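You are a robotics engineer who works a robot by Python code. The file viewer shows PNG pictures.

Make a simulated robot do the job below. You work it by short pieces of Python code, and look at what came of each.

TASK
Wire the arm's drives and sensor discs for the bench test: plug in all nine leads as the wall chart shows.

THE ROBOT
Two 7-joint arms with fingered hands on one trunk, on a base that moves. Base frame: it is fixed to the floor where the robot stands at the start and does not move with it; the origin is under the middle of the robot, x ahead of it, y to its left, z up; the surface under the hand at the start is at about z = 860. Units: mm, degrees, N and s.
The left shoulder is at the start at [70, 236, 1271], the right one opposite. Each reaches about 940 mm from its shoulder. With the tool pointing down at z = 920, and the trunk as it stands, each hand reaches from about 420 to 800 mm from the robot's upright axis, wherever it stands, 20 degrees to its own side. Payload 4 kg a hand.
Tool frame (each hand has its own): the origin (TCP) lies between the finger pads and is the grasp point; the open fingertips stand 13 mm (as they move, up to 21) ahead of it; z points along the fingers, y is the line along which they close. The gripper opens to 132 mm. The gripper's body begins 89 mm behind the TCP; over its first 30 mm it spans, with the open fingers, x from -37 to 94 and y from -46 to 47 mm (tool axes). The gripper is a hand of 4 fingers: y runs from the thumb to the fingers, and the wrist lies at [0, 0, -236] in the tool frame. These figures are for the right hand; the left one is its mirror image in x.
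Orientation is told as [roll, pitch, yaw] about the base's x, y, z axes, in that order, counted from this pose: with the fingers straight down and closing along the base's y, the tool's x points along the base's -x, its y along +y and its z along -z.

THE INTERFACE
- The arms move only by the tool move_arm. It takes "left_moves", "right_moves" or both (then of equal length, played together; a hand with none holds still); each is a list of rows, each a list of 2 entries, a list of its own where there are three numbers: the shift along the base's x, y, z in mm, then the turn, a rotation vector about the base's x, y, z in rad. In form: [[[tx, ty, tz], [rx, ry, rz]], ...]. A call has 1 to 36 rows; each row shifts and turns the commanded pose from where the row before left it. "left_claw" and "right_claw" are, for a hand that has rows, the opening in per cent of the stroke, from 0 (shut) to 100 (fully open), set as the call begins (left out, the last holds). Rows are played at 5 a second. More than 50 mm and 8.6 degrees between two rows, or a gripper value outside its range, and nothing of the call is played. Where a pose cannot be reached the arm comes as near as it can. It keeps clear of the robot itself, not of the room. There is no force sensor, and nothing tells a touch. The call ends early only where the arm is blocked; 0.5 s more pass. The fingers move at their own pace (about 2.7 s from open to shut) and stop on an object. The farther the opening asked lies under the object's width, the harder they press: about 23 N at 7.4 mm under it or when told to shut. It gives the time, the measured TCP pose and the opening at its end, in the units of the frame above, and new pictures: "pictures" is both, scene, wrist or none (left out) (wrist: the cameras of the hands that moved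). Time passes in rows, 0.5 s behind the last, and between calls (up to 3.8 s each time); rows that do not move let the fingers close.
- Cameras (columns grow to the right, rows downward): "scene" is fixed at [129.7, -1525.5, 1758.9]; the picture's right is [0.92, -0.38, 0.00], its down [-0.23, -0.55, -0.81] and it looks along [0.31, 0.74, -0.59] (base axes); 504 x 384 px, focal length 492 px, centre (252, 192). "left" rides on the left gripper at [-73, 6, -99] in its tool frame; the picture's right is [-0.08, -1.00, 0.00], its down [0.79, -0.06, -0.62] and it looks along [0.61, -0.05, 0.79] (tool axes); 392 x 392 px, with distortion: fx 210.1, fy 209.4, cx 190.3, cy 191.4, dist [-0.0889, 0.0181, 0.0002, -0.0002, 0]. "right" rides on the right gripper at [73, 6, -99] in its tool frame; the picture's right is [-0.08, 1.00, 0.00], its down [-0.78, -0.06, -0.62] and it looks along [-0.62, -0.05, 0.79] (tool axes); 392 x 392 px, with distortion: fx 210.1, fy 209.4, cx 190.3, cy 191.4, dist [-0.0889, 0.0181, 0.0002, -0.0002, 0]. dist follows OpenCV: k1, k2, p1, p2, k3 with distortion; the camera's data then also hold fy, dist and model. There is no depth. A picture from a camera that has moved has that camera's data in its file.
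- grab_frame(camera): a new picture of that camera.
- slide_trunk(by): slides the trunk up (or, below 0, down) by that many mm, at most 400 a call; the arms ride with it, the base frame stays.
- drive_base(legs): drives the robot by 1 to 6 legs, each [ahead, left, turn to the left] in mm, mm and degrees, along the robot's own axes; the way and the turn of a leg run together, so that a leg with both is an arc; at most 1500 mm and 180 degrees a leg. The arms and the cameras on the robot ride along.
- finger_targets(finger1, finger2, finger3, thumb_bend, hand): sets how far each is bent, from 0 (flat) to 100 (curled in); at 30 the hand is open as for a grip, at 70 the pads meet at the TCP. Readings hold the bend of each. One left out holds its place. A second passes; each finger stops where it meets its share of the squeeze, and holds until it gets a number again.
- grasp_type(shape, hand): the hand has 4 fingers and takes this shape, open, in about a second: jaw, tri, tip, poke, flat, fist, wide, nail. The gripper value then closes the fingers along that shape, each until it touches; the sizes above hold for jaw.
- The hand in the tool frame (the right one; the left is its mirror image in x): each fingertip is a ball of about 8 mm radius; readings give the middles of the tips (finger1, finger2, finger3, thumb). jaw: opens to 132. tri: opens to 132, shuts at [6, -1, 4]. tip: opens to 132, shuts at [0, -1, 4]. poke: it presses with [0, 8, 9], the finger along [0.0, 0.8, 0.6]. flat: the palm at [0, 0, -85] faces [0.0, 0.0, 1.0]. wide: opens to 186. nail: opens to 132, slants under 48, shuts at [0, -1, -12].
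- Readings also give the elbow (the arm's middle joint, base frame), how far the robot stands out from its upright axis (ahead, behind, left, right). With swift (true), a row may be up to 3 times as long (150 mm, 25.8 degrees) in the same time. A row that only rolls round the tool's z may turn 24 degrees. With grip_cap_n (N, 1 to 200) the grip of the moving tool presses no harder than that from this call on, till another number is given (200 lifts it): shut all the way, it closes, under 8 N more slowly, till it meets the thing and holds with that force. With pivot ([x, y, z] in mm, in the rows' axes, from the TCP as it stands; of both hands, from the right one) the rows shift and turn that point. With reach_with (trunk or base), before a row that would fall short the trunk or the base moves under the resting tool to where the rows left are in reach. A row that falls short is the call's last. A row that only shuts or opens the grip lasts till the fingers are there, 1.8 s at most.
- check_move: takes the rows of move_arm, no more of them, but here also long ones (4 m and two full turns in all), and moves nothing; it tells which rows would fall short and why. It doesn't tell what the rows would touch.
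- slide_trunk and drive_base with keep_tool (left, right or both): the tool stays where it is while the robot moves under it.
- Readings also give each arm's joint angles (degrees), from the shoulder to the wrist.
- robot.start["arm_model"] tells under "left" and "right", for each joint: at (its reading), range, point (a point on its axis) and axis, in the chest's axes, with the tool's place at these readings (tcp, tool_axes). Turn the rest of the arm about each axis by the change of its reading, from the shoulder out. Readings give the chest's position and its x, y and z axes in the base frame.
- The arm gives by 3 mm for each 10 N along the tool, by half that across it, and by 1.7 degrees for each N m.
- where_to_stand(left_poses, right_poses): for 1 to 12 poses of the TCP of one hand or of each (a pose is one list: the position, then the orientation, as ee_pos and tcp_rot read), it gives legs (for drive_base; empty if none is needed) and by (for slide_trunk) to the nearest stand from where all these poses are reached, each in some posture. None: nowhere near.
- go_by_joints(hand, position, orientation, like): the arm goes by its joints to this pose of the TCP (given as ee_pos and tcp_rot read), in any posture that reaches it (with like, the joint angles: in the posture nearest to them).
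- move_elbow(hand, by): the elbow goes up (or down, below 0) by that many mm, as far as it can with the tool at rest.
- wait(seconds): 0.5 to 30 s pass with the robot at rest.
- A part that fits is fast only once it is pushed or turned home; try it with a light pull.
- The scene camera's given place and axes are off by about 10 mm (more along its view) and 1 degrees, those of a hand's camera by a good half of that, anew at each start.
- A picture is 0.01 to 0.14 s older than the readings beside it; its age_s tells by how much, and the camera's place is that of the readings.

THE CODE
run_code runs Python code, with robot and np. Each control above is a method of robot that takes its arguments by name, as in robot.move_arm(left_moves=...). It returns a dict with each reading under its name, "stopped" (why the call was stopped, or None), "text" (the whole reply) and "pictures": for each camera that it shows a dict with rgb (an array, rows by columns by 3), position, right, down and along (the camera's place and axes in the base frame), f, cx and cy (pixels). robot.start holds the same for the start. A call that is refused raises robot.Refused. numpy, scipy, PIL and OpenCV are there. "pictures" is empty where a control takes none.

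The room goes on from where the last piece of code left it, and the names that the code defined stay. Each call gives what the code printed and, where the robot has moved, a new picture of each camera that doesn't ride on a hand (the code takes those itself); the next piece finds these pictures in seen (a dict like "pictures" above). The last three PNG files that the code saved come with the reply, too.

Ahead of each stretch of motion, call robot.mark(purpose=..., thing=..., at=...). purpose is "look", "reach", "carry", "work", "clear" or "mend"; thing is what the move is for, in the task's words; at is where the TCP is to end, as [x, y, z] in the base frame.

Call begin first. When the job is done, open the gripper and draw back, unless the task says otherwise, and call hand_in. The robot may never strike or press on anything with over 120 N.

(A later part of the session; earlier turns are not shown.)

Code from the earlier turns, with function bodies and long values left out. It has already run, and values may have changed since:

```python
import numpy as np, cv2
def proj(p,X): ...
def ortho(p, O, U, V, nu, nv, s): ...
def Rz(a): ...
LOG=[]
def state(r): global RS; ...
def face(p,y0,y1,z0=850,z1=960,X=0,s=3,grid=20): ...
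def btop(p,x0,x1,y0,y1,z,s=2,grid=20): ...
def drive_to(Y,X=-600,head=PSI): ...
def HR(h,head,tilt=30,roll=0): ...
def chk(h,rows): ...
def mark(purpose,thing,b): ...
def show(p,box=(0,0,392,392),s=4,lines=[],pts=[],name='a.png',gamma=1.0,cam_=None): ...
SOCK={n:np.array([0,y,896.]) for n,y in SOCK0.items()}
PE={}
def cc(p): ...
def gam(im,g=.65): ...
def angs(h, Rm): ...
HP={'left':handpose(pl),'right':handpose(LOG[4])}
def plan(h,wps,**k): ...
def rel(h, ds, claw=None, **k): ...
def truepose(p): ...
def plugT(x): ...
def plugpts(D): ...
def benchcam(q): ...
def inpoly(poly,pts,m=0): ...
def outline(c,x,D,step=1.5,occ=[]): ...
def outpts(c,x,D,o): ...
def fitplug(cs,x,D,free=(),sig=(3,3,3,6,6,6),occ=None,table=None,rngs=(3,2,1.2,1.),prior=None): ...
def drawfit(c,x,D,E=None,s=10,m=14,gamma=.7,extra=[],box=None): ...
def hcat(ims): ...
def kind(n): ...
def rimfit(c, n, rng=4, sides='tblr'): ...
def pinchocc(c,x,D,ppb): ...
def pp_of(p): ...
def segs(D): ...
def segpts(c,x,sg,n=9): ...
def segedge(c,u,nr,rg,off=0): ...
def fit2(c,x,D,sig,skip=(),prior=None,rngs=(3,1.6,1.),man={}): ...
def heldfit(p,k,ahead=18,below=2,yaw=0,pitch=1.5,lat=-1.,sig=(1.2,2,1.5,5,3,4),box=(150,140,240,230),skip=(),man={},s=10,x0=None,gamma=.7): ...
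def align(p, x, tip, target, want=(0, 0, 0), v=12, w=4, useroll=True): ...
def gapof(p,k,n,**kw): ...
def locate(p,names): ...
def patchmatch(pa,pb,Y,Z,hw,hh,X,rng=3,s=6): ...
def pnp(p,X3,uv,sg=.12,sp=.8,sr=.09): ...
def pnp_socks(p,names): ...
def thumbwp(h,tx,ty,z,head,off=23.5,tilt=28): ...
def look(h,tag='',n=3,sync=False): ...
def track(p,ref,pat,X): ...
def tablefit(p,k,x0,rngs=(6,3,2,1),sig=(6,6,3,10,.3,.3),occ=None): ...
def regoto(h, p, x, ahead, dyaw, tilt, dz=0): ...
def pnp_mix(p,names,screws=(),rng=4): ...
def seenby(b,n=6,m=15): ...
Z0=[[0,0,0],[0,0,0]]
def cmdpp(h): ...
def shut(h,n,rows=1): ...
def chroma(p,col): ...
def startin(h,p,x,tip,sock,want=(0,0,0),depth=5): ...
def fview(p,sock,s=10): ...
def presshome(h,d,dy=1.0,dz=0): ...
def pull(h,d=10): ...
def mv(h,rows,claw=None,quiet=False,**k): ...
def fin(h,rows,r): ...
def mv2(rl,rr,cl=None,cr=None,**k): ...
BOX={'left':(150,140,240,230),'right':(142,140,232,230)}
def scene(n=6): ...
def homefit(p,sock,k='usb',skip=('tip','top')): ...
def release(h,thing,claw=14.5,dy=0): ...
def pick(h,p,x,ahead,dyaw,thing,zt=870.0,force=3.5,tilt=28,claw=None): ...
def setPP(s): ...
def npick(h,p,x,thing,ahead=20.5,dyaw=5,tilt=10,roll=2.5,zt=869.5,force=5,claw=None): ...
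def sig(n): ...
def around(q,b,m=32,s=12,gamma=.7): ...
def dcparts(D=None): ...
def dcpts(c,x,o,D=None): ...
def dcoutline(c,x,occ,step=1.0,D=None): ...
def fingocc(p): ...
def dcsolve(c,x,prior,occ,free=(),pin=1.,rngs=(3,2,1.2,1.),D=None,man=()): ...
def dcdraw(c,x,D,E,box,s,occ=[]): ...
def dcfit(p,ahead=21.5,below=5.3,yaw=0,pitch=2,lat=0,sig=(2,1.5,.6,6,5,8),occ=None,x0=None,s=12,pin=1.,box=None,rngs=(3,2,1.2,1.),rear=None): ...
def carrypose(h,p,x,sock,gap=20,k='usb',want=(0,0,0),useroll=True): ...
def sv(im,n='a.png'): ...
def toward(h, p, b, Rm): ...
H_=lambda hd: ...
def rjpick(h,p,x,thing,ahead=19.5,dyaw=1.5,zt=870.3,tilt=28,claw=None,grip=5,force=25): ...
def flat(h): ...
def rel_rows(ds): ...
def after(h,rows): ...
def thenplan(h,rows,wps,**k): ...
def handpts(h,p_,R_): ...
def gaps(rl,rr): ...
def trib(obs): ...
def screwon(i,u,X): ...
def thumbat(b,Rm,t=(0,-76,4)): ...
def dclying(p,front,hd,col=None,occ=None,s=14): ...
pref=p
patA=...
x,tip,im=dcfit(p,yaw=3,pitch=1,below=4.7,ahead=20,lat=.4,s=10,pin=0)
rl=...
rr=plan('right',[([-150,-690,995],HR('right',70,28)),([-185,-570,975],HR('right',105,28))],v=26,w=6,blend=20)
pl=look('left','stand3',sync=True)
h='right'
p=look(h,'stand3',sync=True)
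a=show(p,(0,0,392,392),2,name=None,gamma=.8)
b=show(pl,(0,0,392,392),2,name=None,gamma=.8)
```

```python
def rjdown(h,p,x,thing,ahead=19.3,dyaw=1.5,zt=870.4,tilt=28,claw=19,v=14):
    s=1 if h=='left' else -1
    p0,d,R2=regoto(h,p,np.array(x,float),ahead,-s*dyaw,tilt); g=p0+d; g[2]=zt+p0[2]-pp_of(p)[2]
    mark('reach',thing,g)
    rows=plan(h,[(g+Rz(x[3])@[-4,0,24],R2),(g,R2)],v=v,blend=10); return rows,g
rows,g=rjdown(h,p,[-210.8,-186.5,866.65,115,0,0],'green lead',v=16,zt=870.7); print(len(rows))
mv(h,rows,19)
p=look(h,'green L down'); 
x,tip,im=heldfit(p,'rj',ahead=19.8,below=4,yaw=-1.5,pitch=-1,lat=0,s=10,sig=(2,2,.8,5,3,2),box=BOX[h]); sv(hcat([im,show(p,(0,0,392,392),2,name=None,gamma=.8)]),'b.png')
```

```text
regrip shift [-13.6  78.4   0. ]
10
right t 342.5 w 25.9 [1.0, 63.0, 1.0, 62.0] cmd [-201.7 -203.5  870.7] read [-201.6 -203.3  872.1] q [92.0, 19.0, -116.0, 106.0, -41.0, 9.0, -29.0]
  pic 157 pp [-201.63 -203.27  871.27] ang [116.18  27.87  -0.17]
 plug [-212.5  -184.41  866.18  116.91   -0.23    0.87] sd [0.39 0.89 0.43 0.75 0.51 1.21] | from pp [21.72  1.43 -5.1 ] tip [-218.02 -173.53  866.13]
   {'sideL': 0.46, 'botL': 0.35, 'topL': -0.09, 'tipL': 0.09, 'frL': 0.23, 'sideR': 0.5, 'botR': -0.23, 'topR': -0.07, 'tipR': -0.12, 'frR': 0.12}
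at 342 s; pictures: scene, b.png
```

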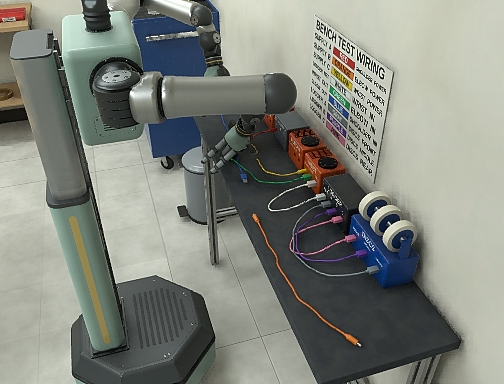

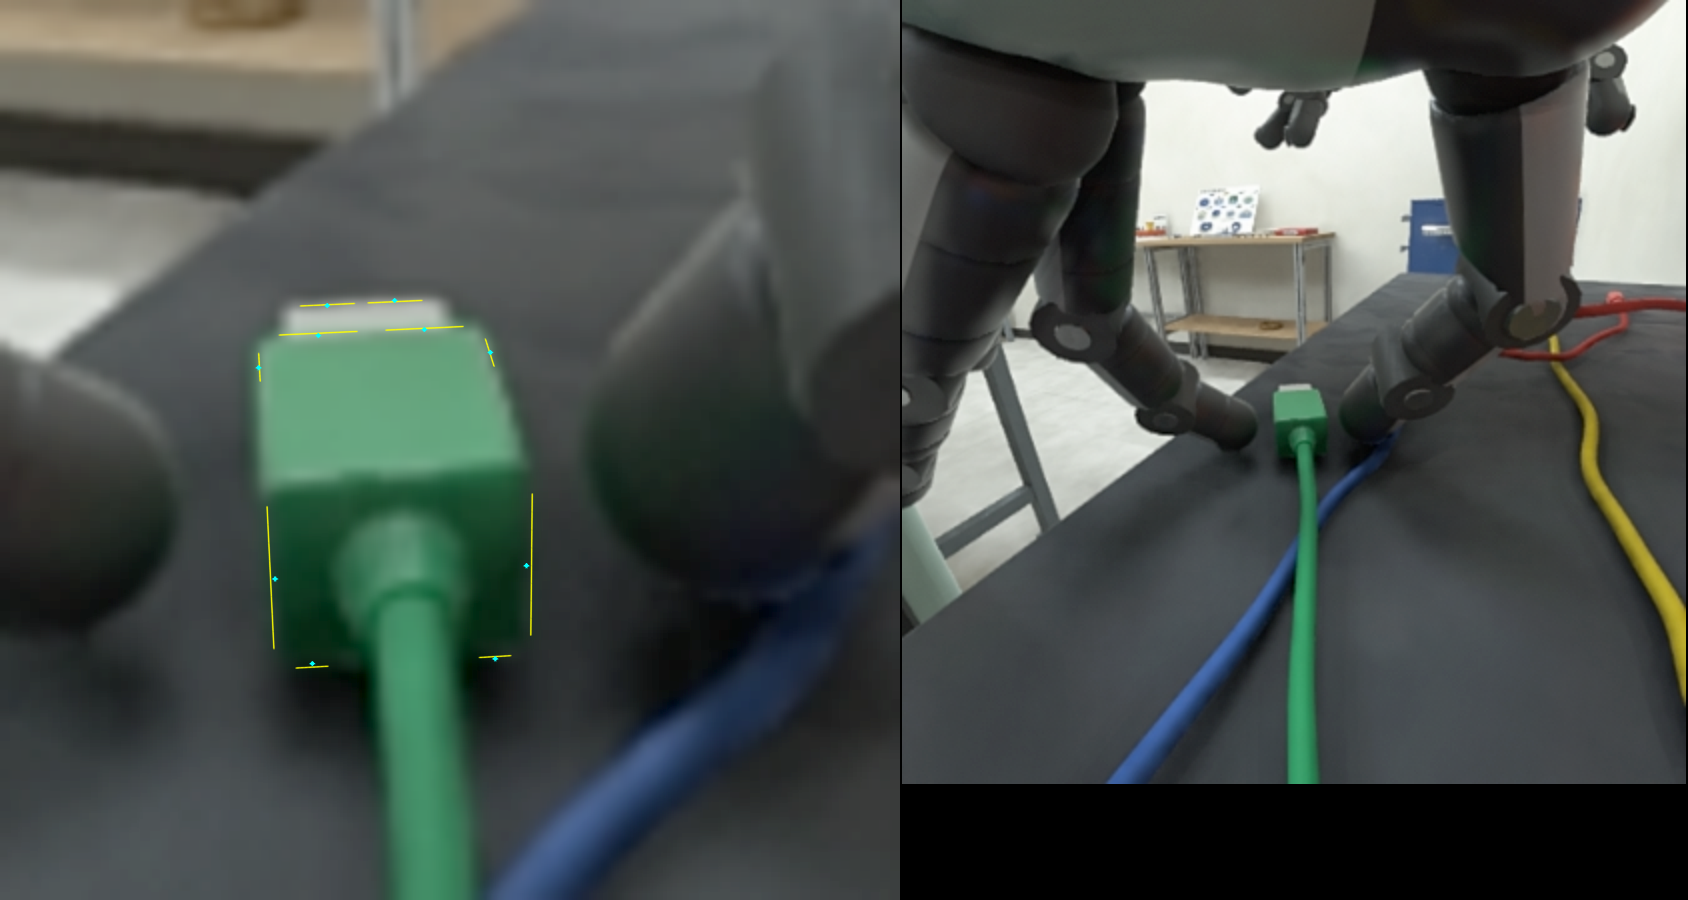

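```python
d=Rz(116)@[2.3,.8,-.6]
rel(h,[d])
shut(h,25); flat(h)
p=look(h,'green L pinched')
x,tip,im=heldfit(p,'rj',ahead=20.3,below=4.3,yaw=0,pitch=0,lat=.2,s=10,sig=(1.2,1.5,.8,5,3,2),box=BOX[h]); sv(hcat([im,show(p,(0,0,392,392),2,name=None,gamma=.8)]),'b.png')
```

```text
right t 343.3 w 24.3 [1.0, 62.0, 1.0, 63.0] cmd [-203.5 -201.8  870.1] read [-201.8 -200.8  872.2] q [92.0, 18.0, -116.0, 106.0, -40.0, 9.0, -29.0]
right t 344.8 w 11.9 [10.0, 68.0, 10.0, 66.0] cmd [-203.5 -201.8  870.1] read [-201.9 -200.3  871.7] q [92.0, 18.0, -116.0, 106.0, -40.0, 9.0, -29.0]
[0.0, 68.0, 0.0, 66.0]
  pic 158 pp [-202.75 -200.67  870.04] ang [116.65  28.15  -0.08]
 plug [-211.58 -183.69  865.05  114.95   -0.05   -2.31] sd [0.41 0.82 0.41 0.72 0.46 1.13] | from pp [19.13  0.27 -4.99] tip [-216.72 -172.63  865.04]
   {'sideL': -0.53, 'botL': 0.03, 'topL': 0.2, 'tipL': 0.04, 'frL': 0.29, 'sideR': -0.34, 'botR': 0.03, 'topR': 0.21, 'tipR': -0.08, 'frR': -0.04}
at 346 s; pictures: scene, b.png
```

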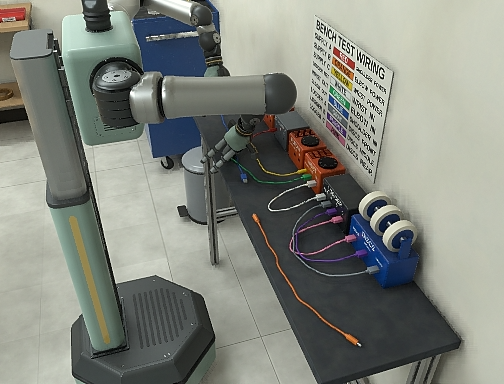

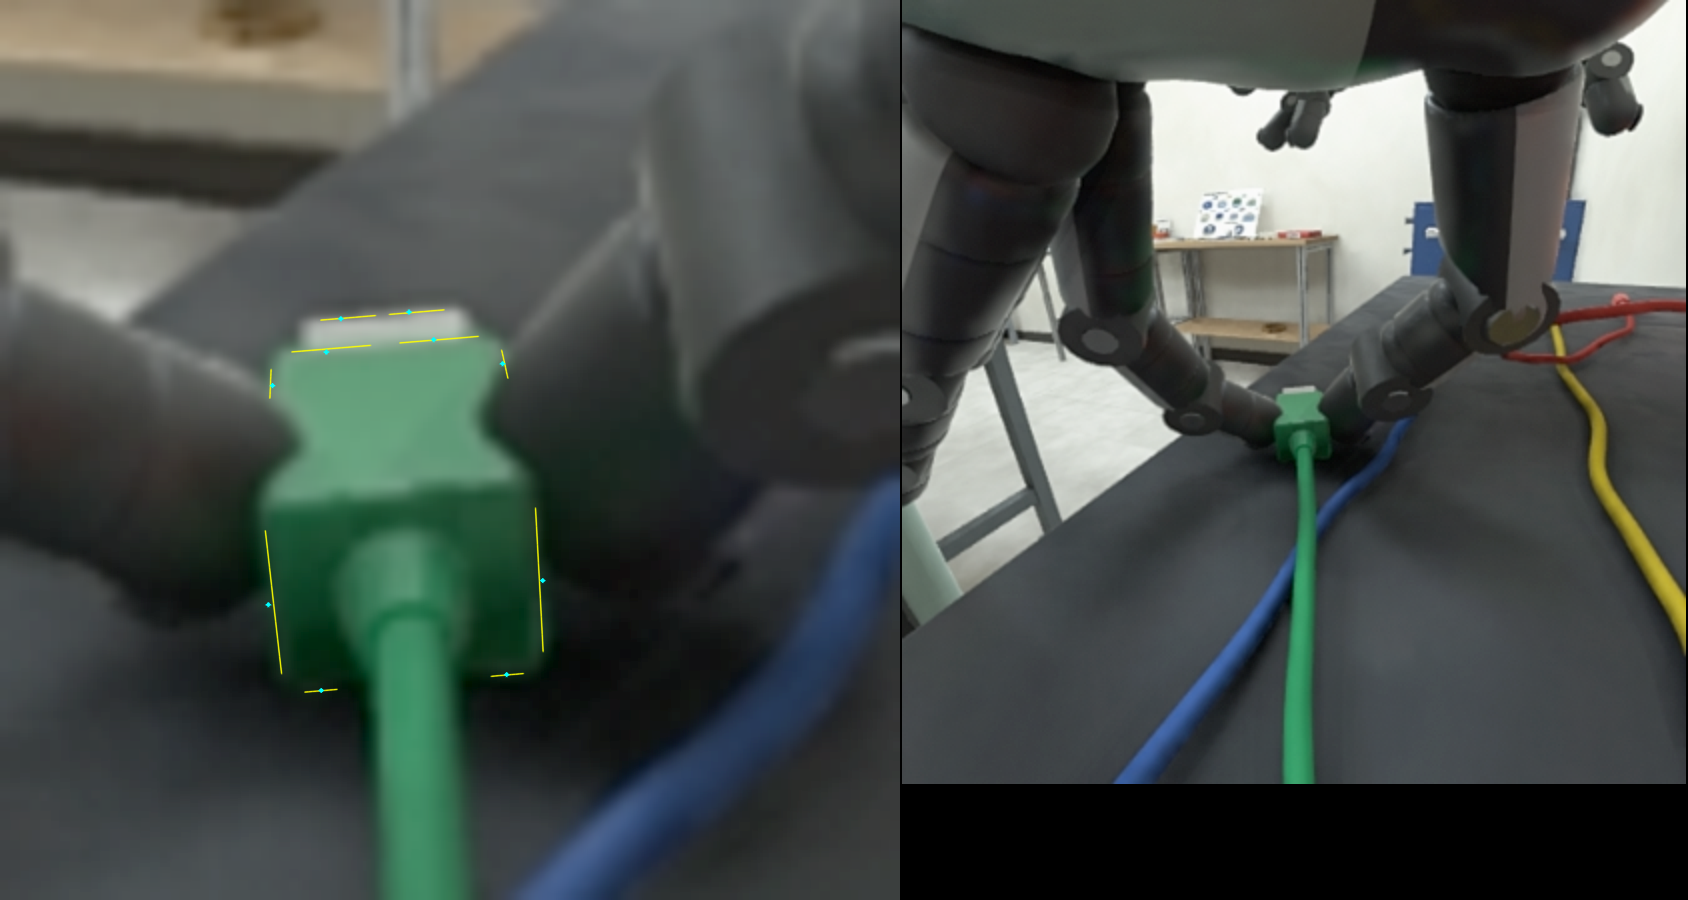

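```python
pb=pp_of(p); x=np.r_[pb+Rz(116.6)@[20,.2,-4.7],115.8,0,-1]
g,R2=carrypose(h,p,x,'EL_IN',20,'rj',want=(.8,0,0)); print(g,angs(h,R2)); p0=cmdpp(h)
rows=plan(h,[(p0+[3,-2,26],HP[h][1]),([-135,-225,940],HR(h,80,28)),([-82,-290,935],HR(h,32,27)),(g,R2)],v=26,w=7.5,blend=16)
chk(h,rows); mark('carry','green lead to ELBOW IN',g); mv(h,rows)
p=look(h,'green L at EL_IN'); show(p,(0,0,392,392),3,name='a.png',gamma=.8)
nm,uv=pnp_mix(p,['EL_IN','EL_OUT','EL_P'],screws=('eL','wL','wR')); print(PE[p['i']].round(2))
x,tip,im=heldfit(p,'rj',ahead=20.3,below=4.8,yaw=-.5,pitch=0,lat=.1,s=10,box=BOX[h],sig=(.8,2,.8,5,3,2),skip=('tip',)); sv(hcat([im,gam(fview(p,'EL_IN'),.7)]),'b.png')
```

```text
[ -55.14633312 -330.05675676  904.88524667] [ 1.65066134 28.16444265  0.92163519]
18 every row is in reach
right fingertips at the last pose, as now bent (base frame): [[691.0, -219.0, 911.0], [716.0, -312.0, 904.0], [732.0, -221.0, 932.0], [713.0, -339.0, 906.0]]
right t 349.8 w 107.5 [0.0, 68.0, 0.0, 66.0] cmd [ -55.1 -330.1  904.9] read [ -53.1 -331.5  904.4] q [93.0, 21.0, -109.0, 112.0, -70.0, -32.0, 87.0]
  pic 159 pp [ -53.32 -331.48  903.58] ang [ 1.54 28.1   0.84]
  pnp {'EL_IN': [-0.08, 0.56], 'EL_P': [-0.11, -0.12], 'eL': [0.31, -0.1], 'wL': [-0.28, 0.22], 'wR': [0.28, -0.42]} sd [0.23 0.16 0.16] pp [ -52.6  -331.42  904.65]
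[ 0.72 -0.02  1.07  0.17 -0.01  0.08]
 plug [ -33.36 -330.23  899.29    0.52   -1.77    0.29] sd [0.77 0.15 0.33 0.47 0.85 0.95] | from pp [19.27  0.65 -5.36] tip [ -21.17 -330.12  898.91]
   {'sideL': -0.22, 'botL': 0.07, 'topL': 0.06, 'frL': 0.29, 'sideR': -0.23, 'botR': -0.04, 'topR': 0.08, 'frR': -0.21}
at 350 s; pictures: scene, a.png, b.png
```

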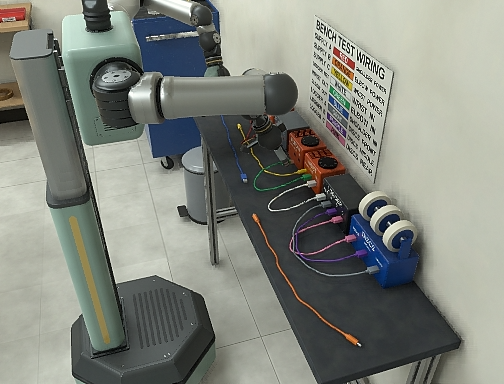

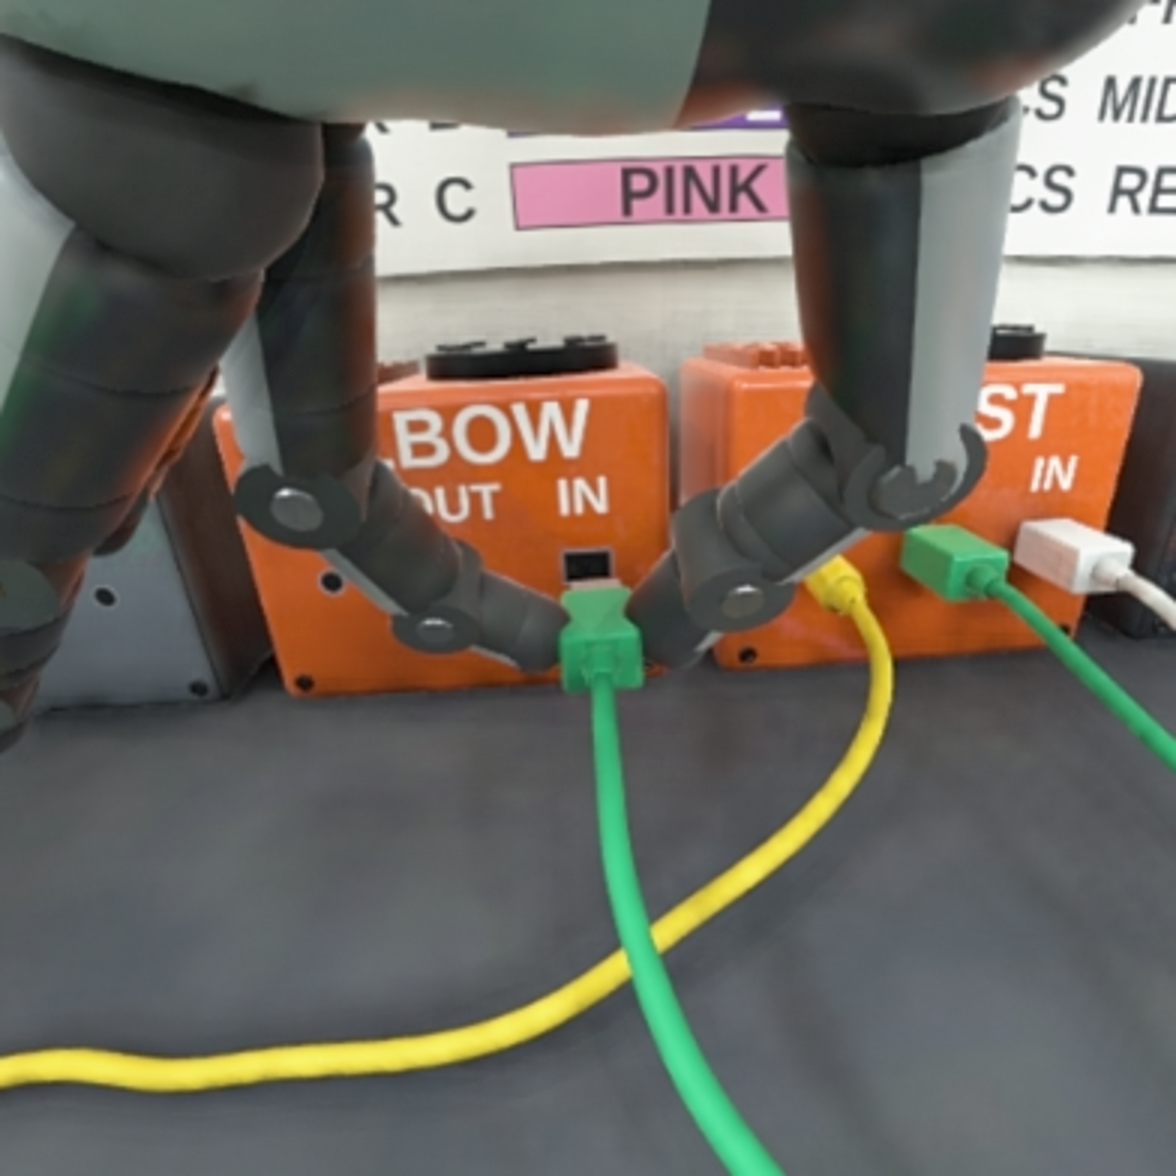

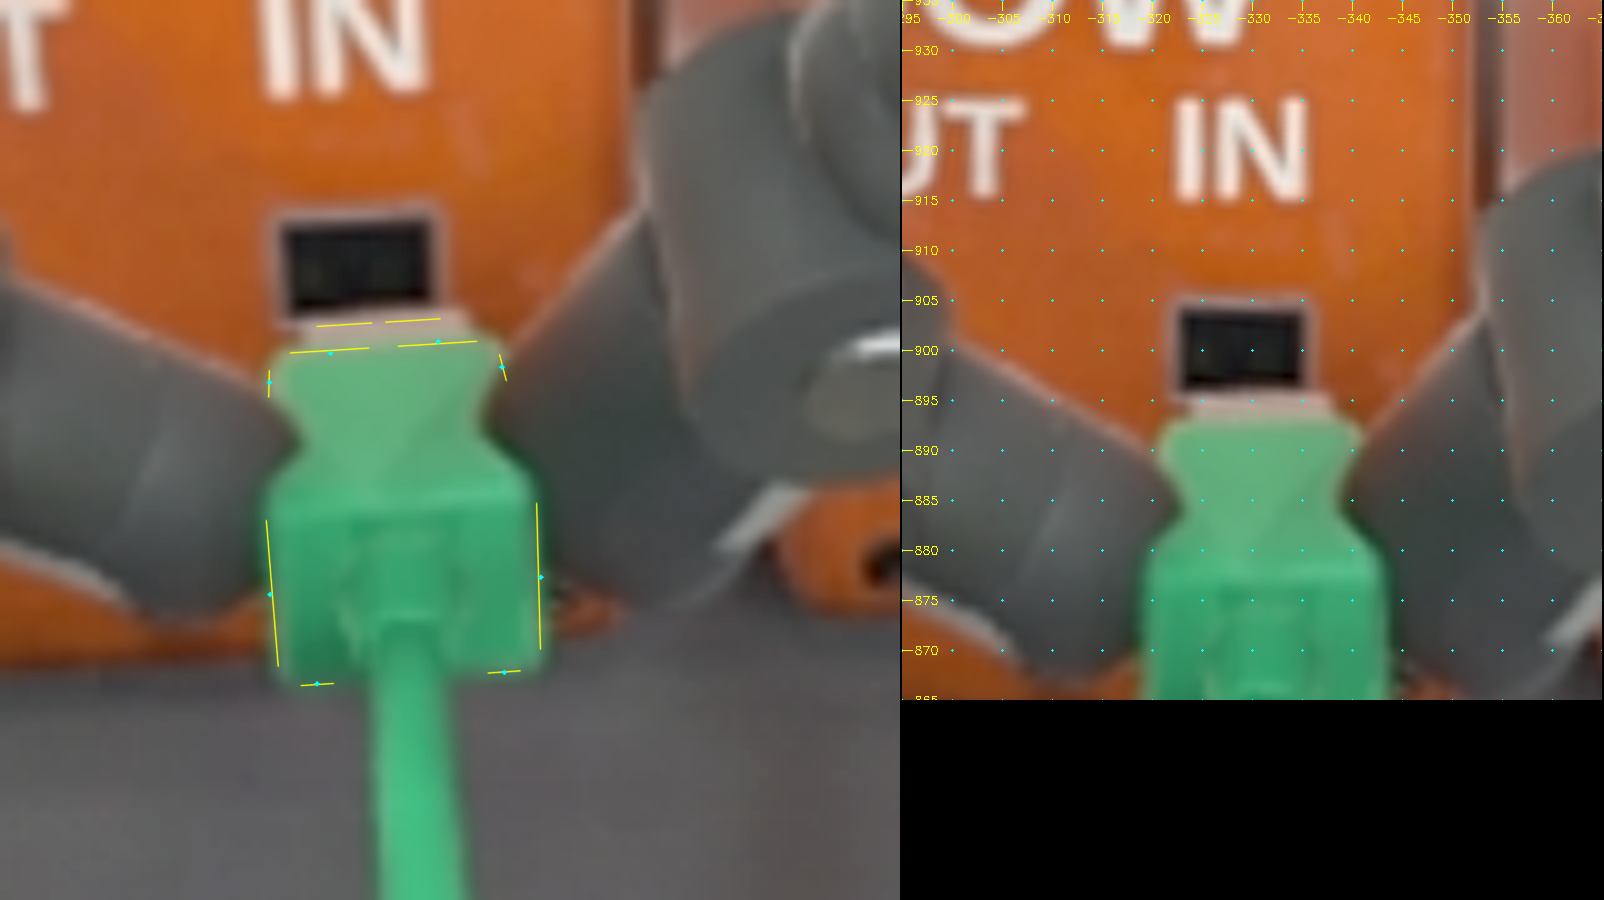

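```python
nm,uv=pnp_mix(p,['EL_P','SUP_C']); 
uI=proj(benchcam(cc(p)),SOCK['EL_IN'])[0]
sv(hcat([gam(face(cc(p),-345,-315,885,930,X=-3,s=20,grid=5),.7),gam(face(cc(LOG[141]),-310,-280,885,930,X=-3,s=20,grid=5),.7),gam(face(cc(LOG[141]),-445,-415,885,930,X=-2.7,s=20,grid=5),.7)]),'a.png')
x,tip,im=heldfit(p,'rj',ahead=19.5,below=5,yaw=-.5,pitch=0,lat=.3,s=10,box=BOX[h],sig=(.8,1.2,.8,5,3,2),man={'tipL':(345,318),'tipR':(413,313)}); sv(im,'b.png')
```

```text
pnp {'EL_P': [-0.03, 0.04], 'SUP_C': [0.04, 0.01]} sd [0.52 0.28 0.27] pp [ -53.16 -331.57  904.84]
 plug [ -33.98 -330.42  899.84    0.37   -0.87    0.11] sd [0.58 0.14 0.27 0.45 0.35 0.92] | from pp [19.2   0.63 -5.01] tip [ -21.78 -330.34  899.65]
   {'sideL': -0.2, 'botL': 0.1, 'topL': 0.04, 'tipL': -0.02, 'frL': 0.69, 'sideR': -0.21, 'botR': -0.0, 'topR': 0.06, 'tipR': -0.1, 'frR': 0.19}
at 350 s; pictures: a.png, b.png
```

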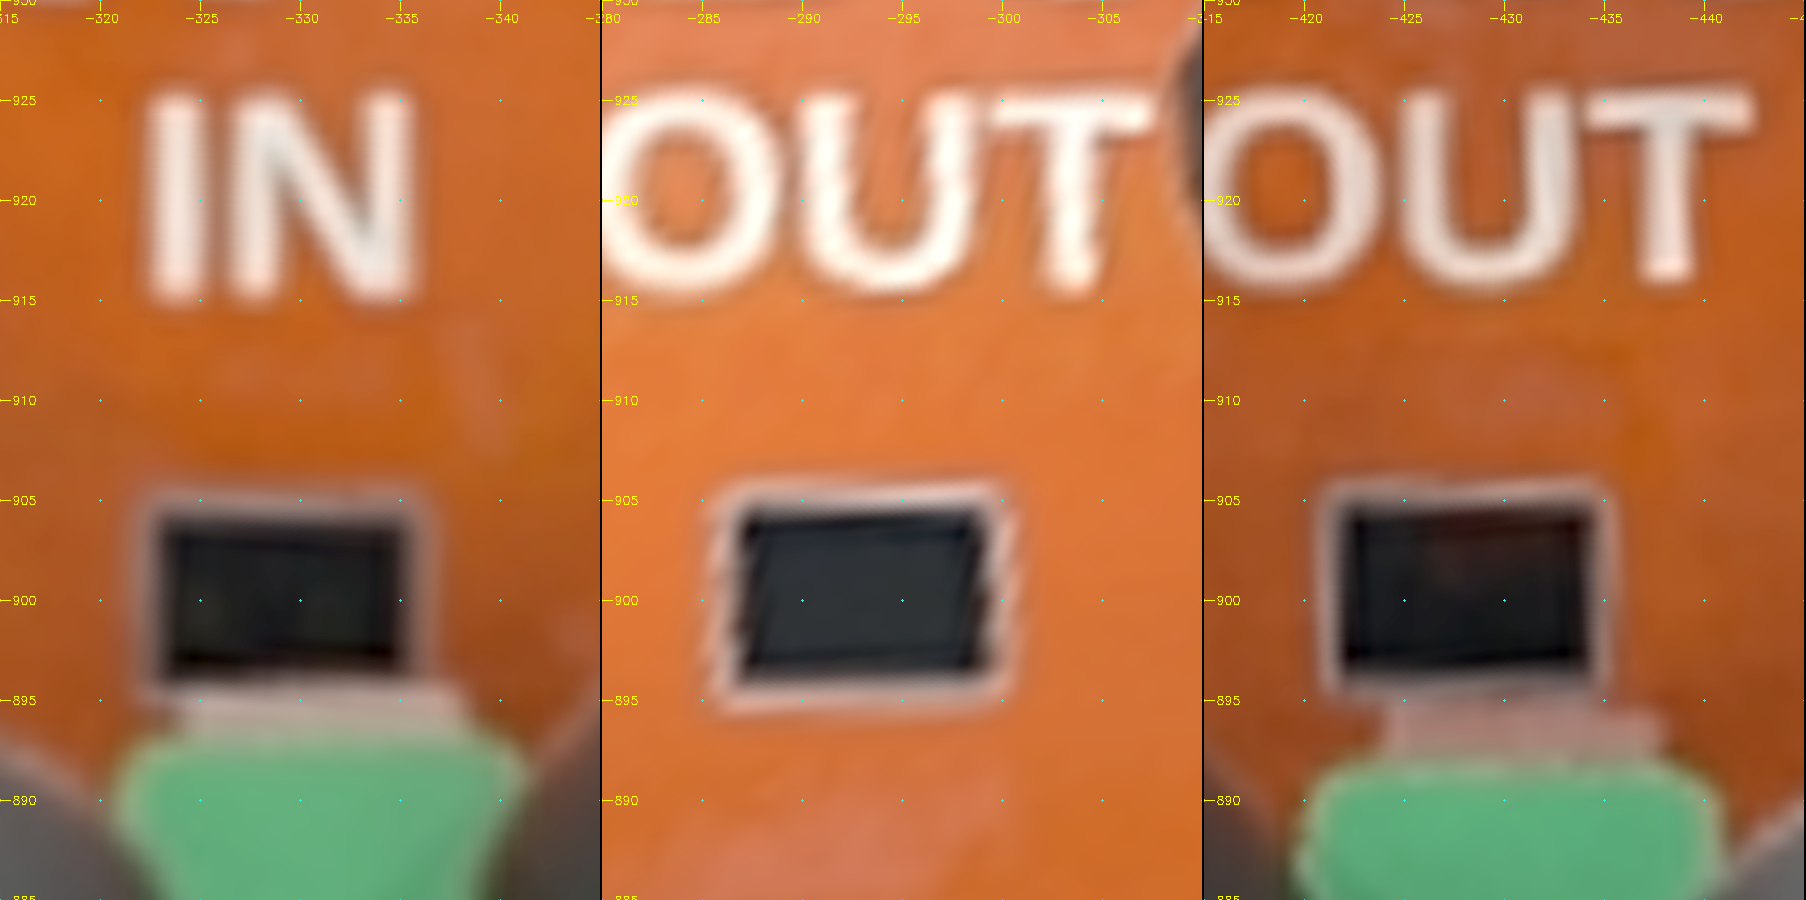

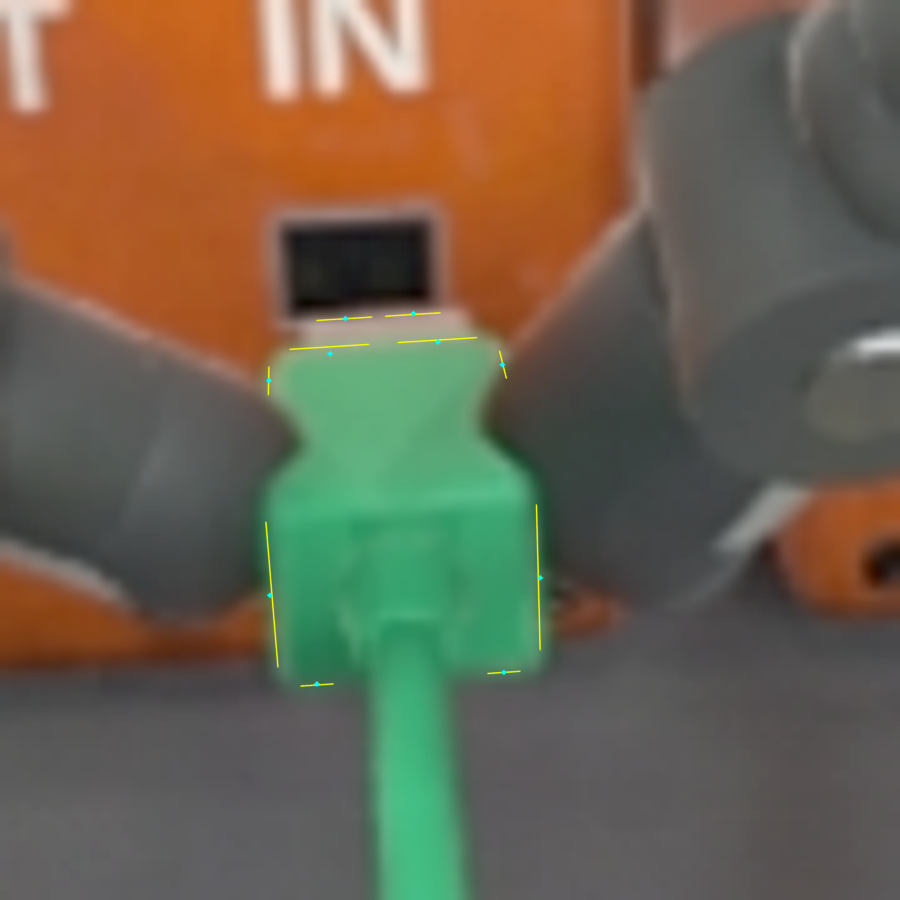

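```python
tip=np.array([-21.8,-330.3,900.0]); pref=p; mark('work','green lead into ELBOW IN',SOCK['EL_IN']+[-20,0,5])
startin(h,p,x,tip,'EL_IN',want=(.5,-.3,0),depth=5)
p=look(h,'green L started')
patE=[(-329,920.5,9,7),(-301,920.5,8,7),(-310,938,18,9),(-257,900.2,6,6),(-464,920.5,9,7),(-240.7,867.8,5,5),(-375.8,867.8,5,5)]
track(p,pref,patE,-3)
x,tip,im=heldfit(p,'rj',ahead=19.3,below=5.1,yaw=-.7,pitch=0,lat=.4,s=10,skip=('tip',),box=BOX[h],sig=(.8,1.2,.8,5,3,2)); sv(hcat([im,gam(fview(p,'EL_IN'),.7)]),'b.png')
```

```text
tip shift [14.84  1.25  0.19] turn [-0.11 -0.57  0.13]
right t 351.7 w 107.5 [0.0, 68.0, 0.0, 66.0] cmd [ -31.4 -328.9  904.8] read [ -32.2 -328.9  904.8] q [94.0, 21.0, -110.0, 108.0, -68.0, -30.0, 84.0]
  pic 160 pp [ -32.07 -329.23  904.46] ang [ 1.68 28.56  0.55]
  tracked 5 rms 0.08 pp [ -30.99 -330.08  904.53]
 plug [ -12.11 -328.86  899.8     0.57   -0.65   -0.28] sd [0.68 0.16 0.3  0.54 0.74 0.87] | from pp [18.91  0.66 -4.73] tip [   0.09 -328.74  899.66]
   {'sideL': -0.28, 'botL': 0.0, 'topL': 0.14, 'frL': 0.01, 'sideR': -0.28, 'botR': 0.0, 'topR': 0.17, 'frR': -0.18}
at 352 s; pictures: scene, b.png
```

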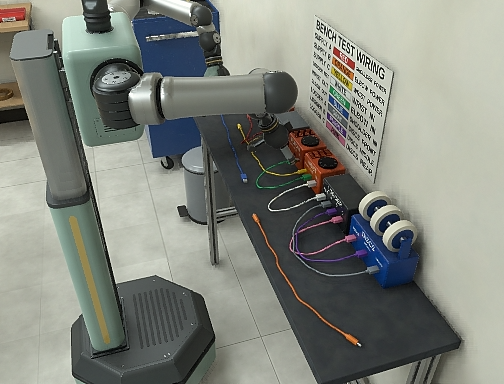

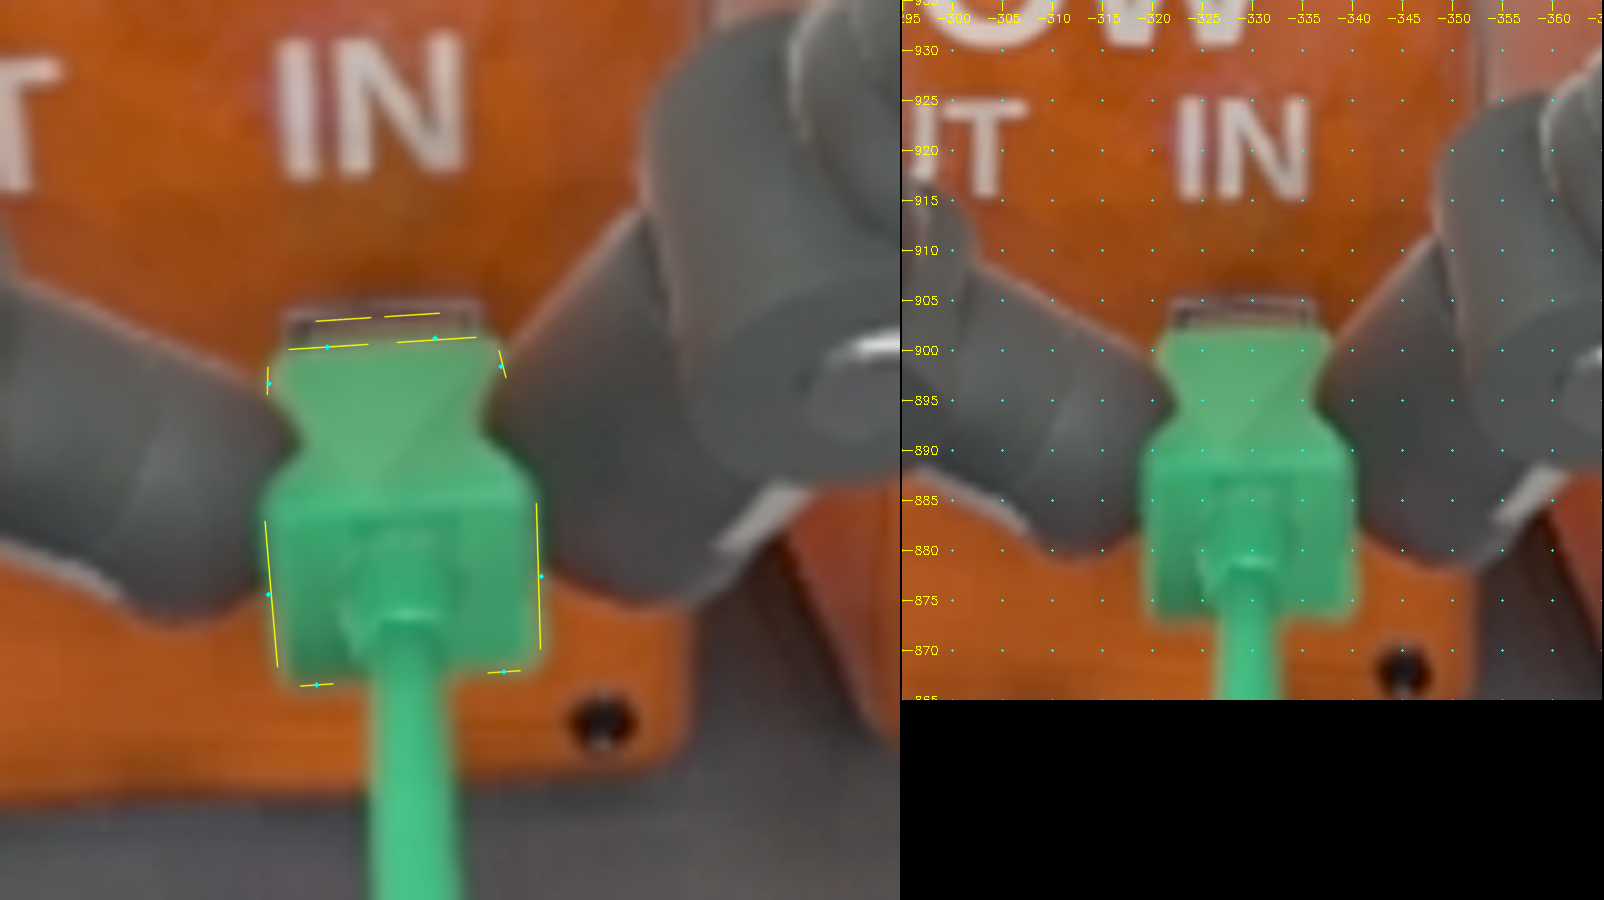

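```python
presshome(h,12.6,dy=.2,dz=.2)
p=look(h,'green L pressed'); track(p,pref,patE,-3)
x,tip,im=homefit(p,'EL_IN','rj'); sv(hcat([im,gam(fview(p,'EL_IN'),.7)]),'b.png')
```

```text
right t 353.8 w 107.4 [0.0, 68.0, 0.0, 66.0] cmd [ -18.8 -329.1  905. ] read [ -24.6 -329.6  904.3] q [94.0, 21.0, -110.0, 106.0, -66.0, -30.0, 81.0]
  pic 161 pp [ -24.89 -329.43  903.86] ang [ 1.94 28.51  0.74]
  tracked 5 rms 0.07 pp [ -23.44 -330.23  904.39]
 plug [  -5.9  -329.29  900.26   -0.39    0.02    0.92] sd [0.61 0.82 0.15 1.92 0.85 1.32] | from pp [17.57  0.35 -4.14] tip [   6.3  -329.37  900.26]
   {'sideL': -0.24, 'botL': 0.01, 'frL': -0.08, 'sideR': -0.26, 'botR': -0.02, 'frR': -0.13}
at 354 s; pictures: scene, b.png
```

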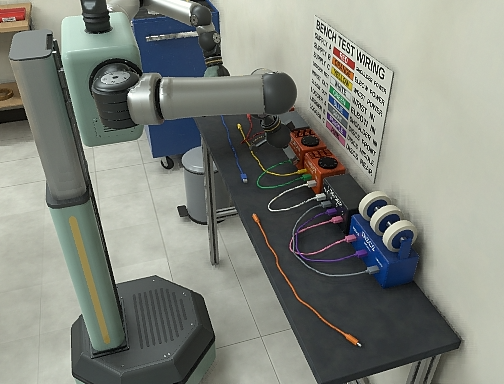

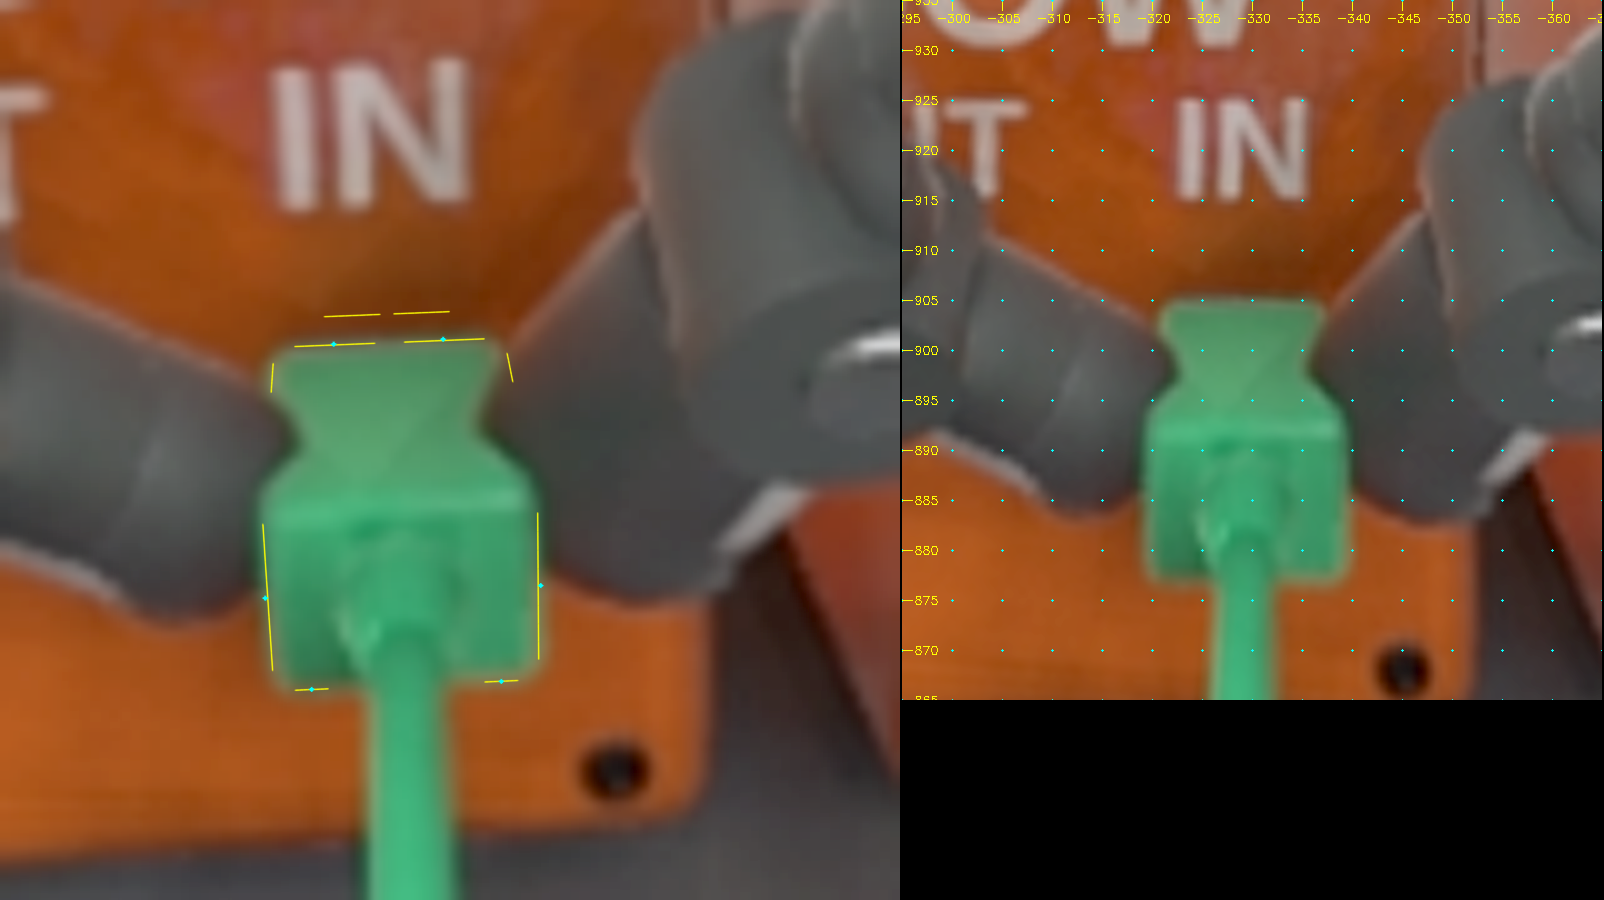

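```python
rel(h,[(1,0,1.),(1,.6,-.3),(.8,-1.,0),(.7,.4,-.2),(0,0,0)])
p=look(h,'green L pressed 2'); track(p,pref,patE,-3)
x,tip,im=homefit(p,'EL_IN','rj'); sv(hcat([im,gam(fview(p,'EL_IN'),.7)]),'b.png'); show(p,(0,0,392,392),3,name='a.png',gamma=.8)
```

```text
right t 354.8 w 107.4 [0.0, 68.0, 0.0, 66.0] cmd [ -15.3 -329.1  905.5] read [ -19.9 -329.   903.4] q [94.0, 21.0, -110.0, 105.0, -66.0, -30.0, 80.0]
  pic 162 pp [ -20.34 -329.3   903.41] ang [ 2.08 28.64  0.73]
  tracked 4 rms 0.11 pp [ -19.67 -330.33  904.46]
 plug [  -2.66 -329.29  900.27    0.03   -0.99    0.03] sd [0.58 0.81 0.15 1.92 0.82 1.3 ] | from pp [17.03  0.44 -4.19] tip [   9.54 -329.28  900.06]
   {'sideL': -0.15, 'botL': 0.02, 'frL': 0.01, 'sideR': -0.16, 'botR': -0.02, 'frR': -0.26}
at 355 s; pictures: scene, b.png, a.png
```

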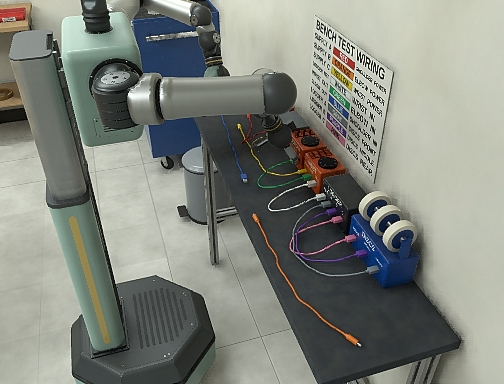

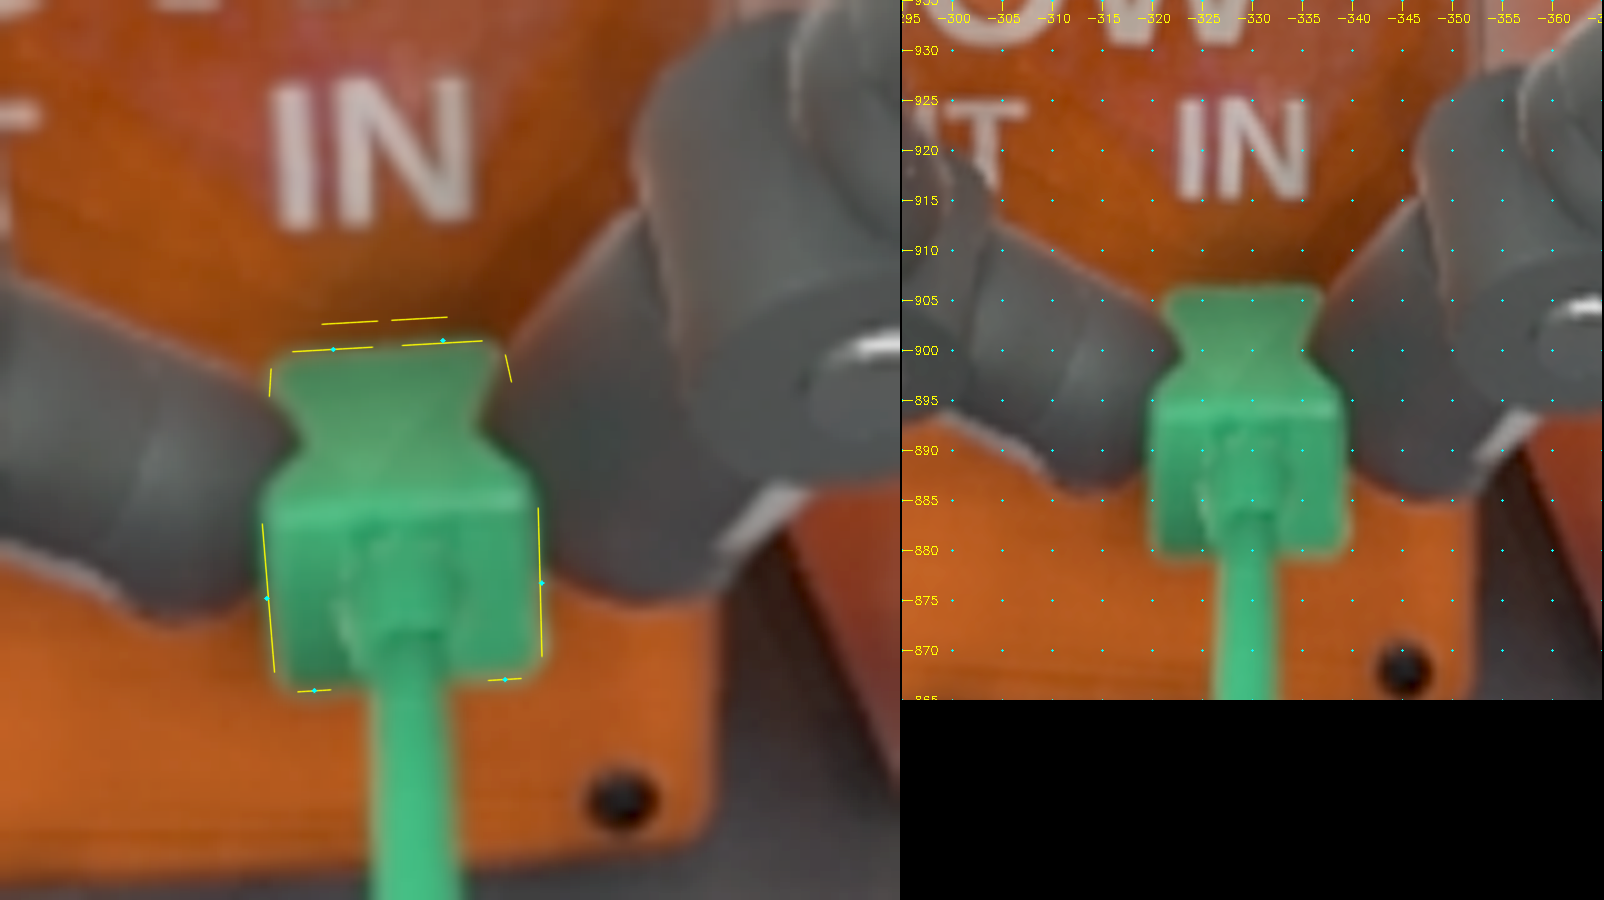

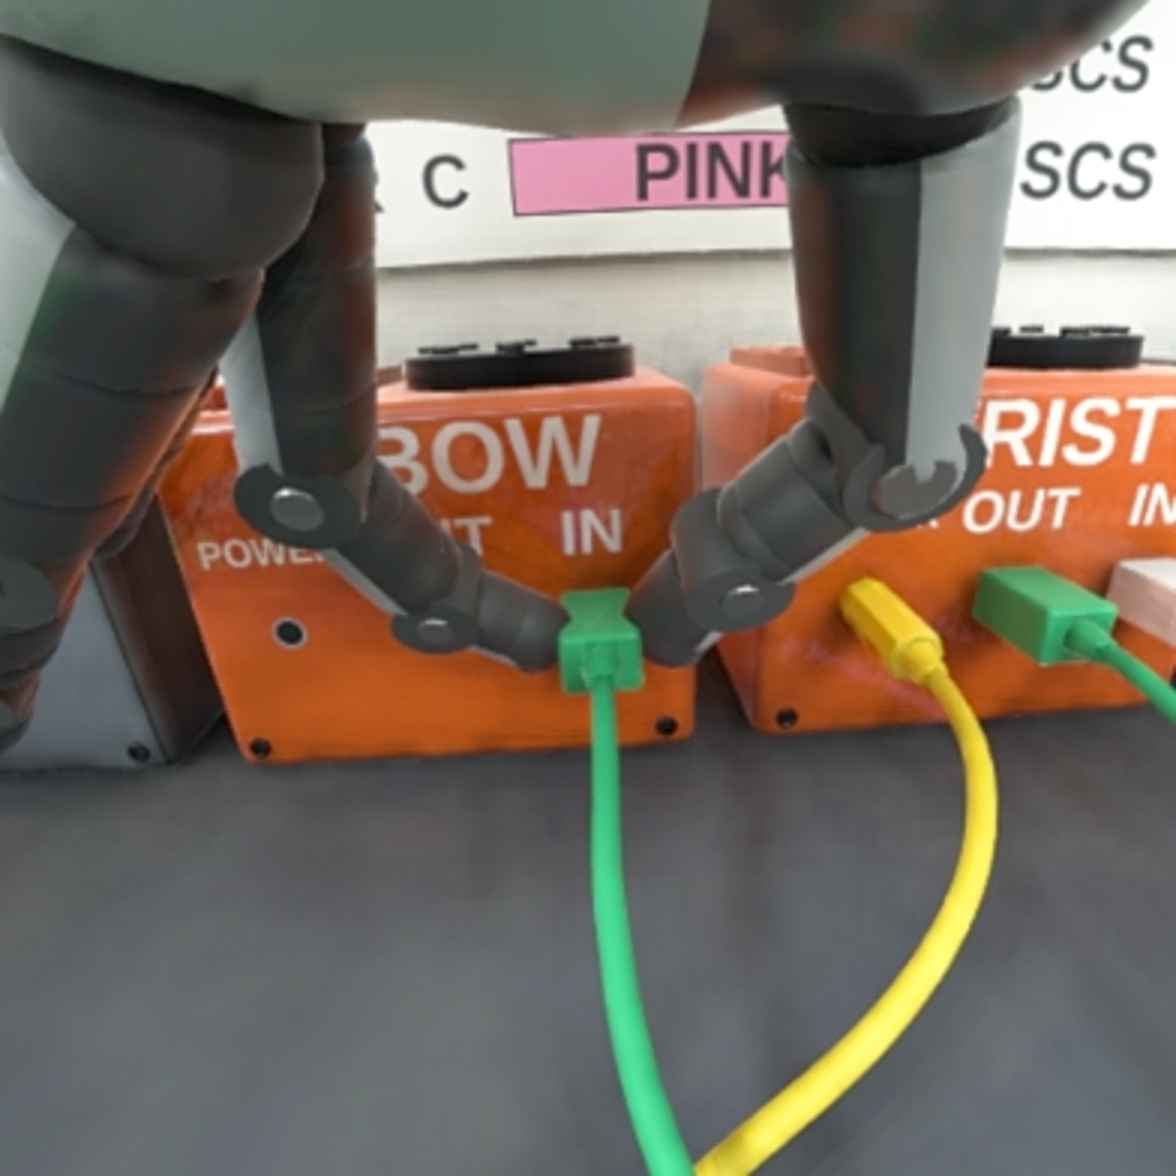

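```python
pull(h,8.3)
p=look(h,'green L pulled'); track(p,pref,patE,-3)
x,tip,im=homefit(p,'EL_IN','rj'); sv(hcat([im,gam(fview(p,'EL_IN'),.7)]),'b.png')
def sideview(q,n,side=8,s=14):
    X,Y,Z=SOCK[n]; im=gam(ortho(benchcam(cc(q)),[X+6,Y+side,Z+12],[-1,0,0],[0,0,-1],42,24,s),.75).copy()
    for d in (0,25.8): cv2.line(im,(int((6+d)*s),0),(int((6+d)*s),3*s),(0,255,255),1); cv2.line(im,(int((6+d)*s),21*s),(int((6+d)*s),24*s),(0,255,255),1)
    cv2.putText(im,f"{n} {q['i']}",(120,14),0,.5,(255,255,0)); return im
sv(np.vstack([hcat([sideview(LOG[i],n) for n in ('WR_OUT','WR_IN','NET')]) for i in (145,146,148)]),'a.png')
```

```text
right t 355.7 w 107.6 [0.0, 68.0, 0.0, 66.0] cmd [ -23.6 -328.1  905.5] read [ -20.9 -328.9  905. ] q [94.0, 21.0, -110.0, 106.0, -67.0, -30.0, 82.0]
  pic 163 pp [ -21.81 -329.53  904.29] ang [ 1.67 28.9   0.68]
  tracked 4 rms 0.11 pp [ -20.49 -330.04  904.74]
 plug [  -2.68 -329.09  900.28    0.26   -1.35   -0.76] sd [0.6  0.81 0.16 1.92 0.81 1.28] | from pp [17.83  0.42 -4.46] tip [   9.52 -329.03  899.99]
   {'sideL': -0.2, 'botL': 0.0, 'frL': -0.08, 'sideR': -0.2, 'botR': 0.0, 'frR': -0.18}
at 356 s; pictures: scene, b.png, a.png
```

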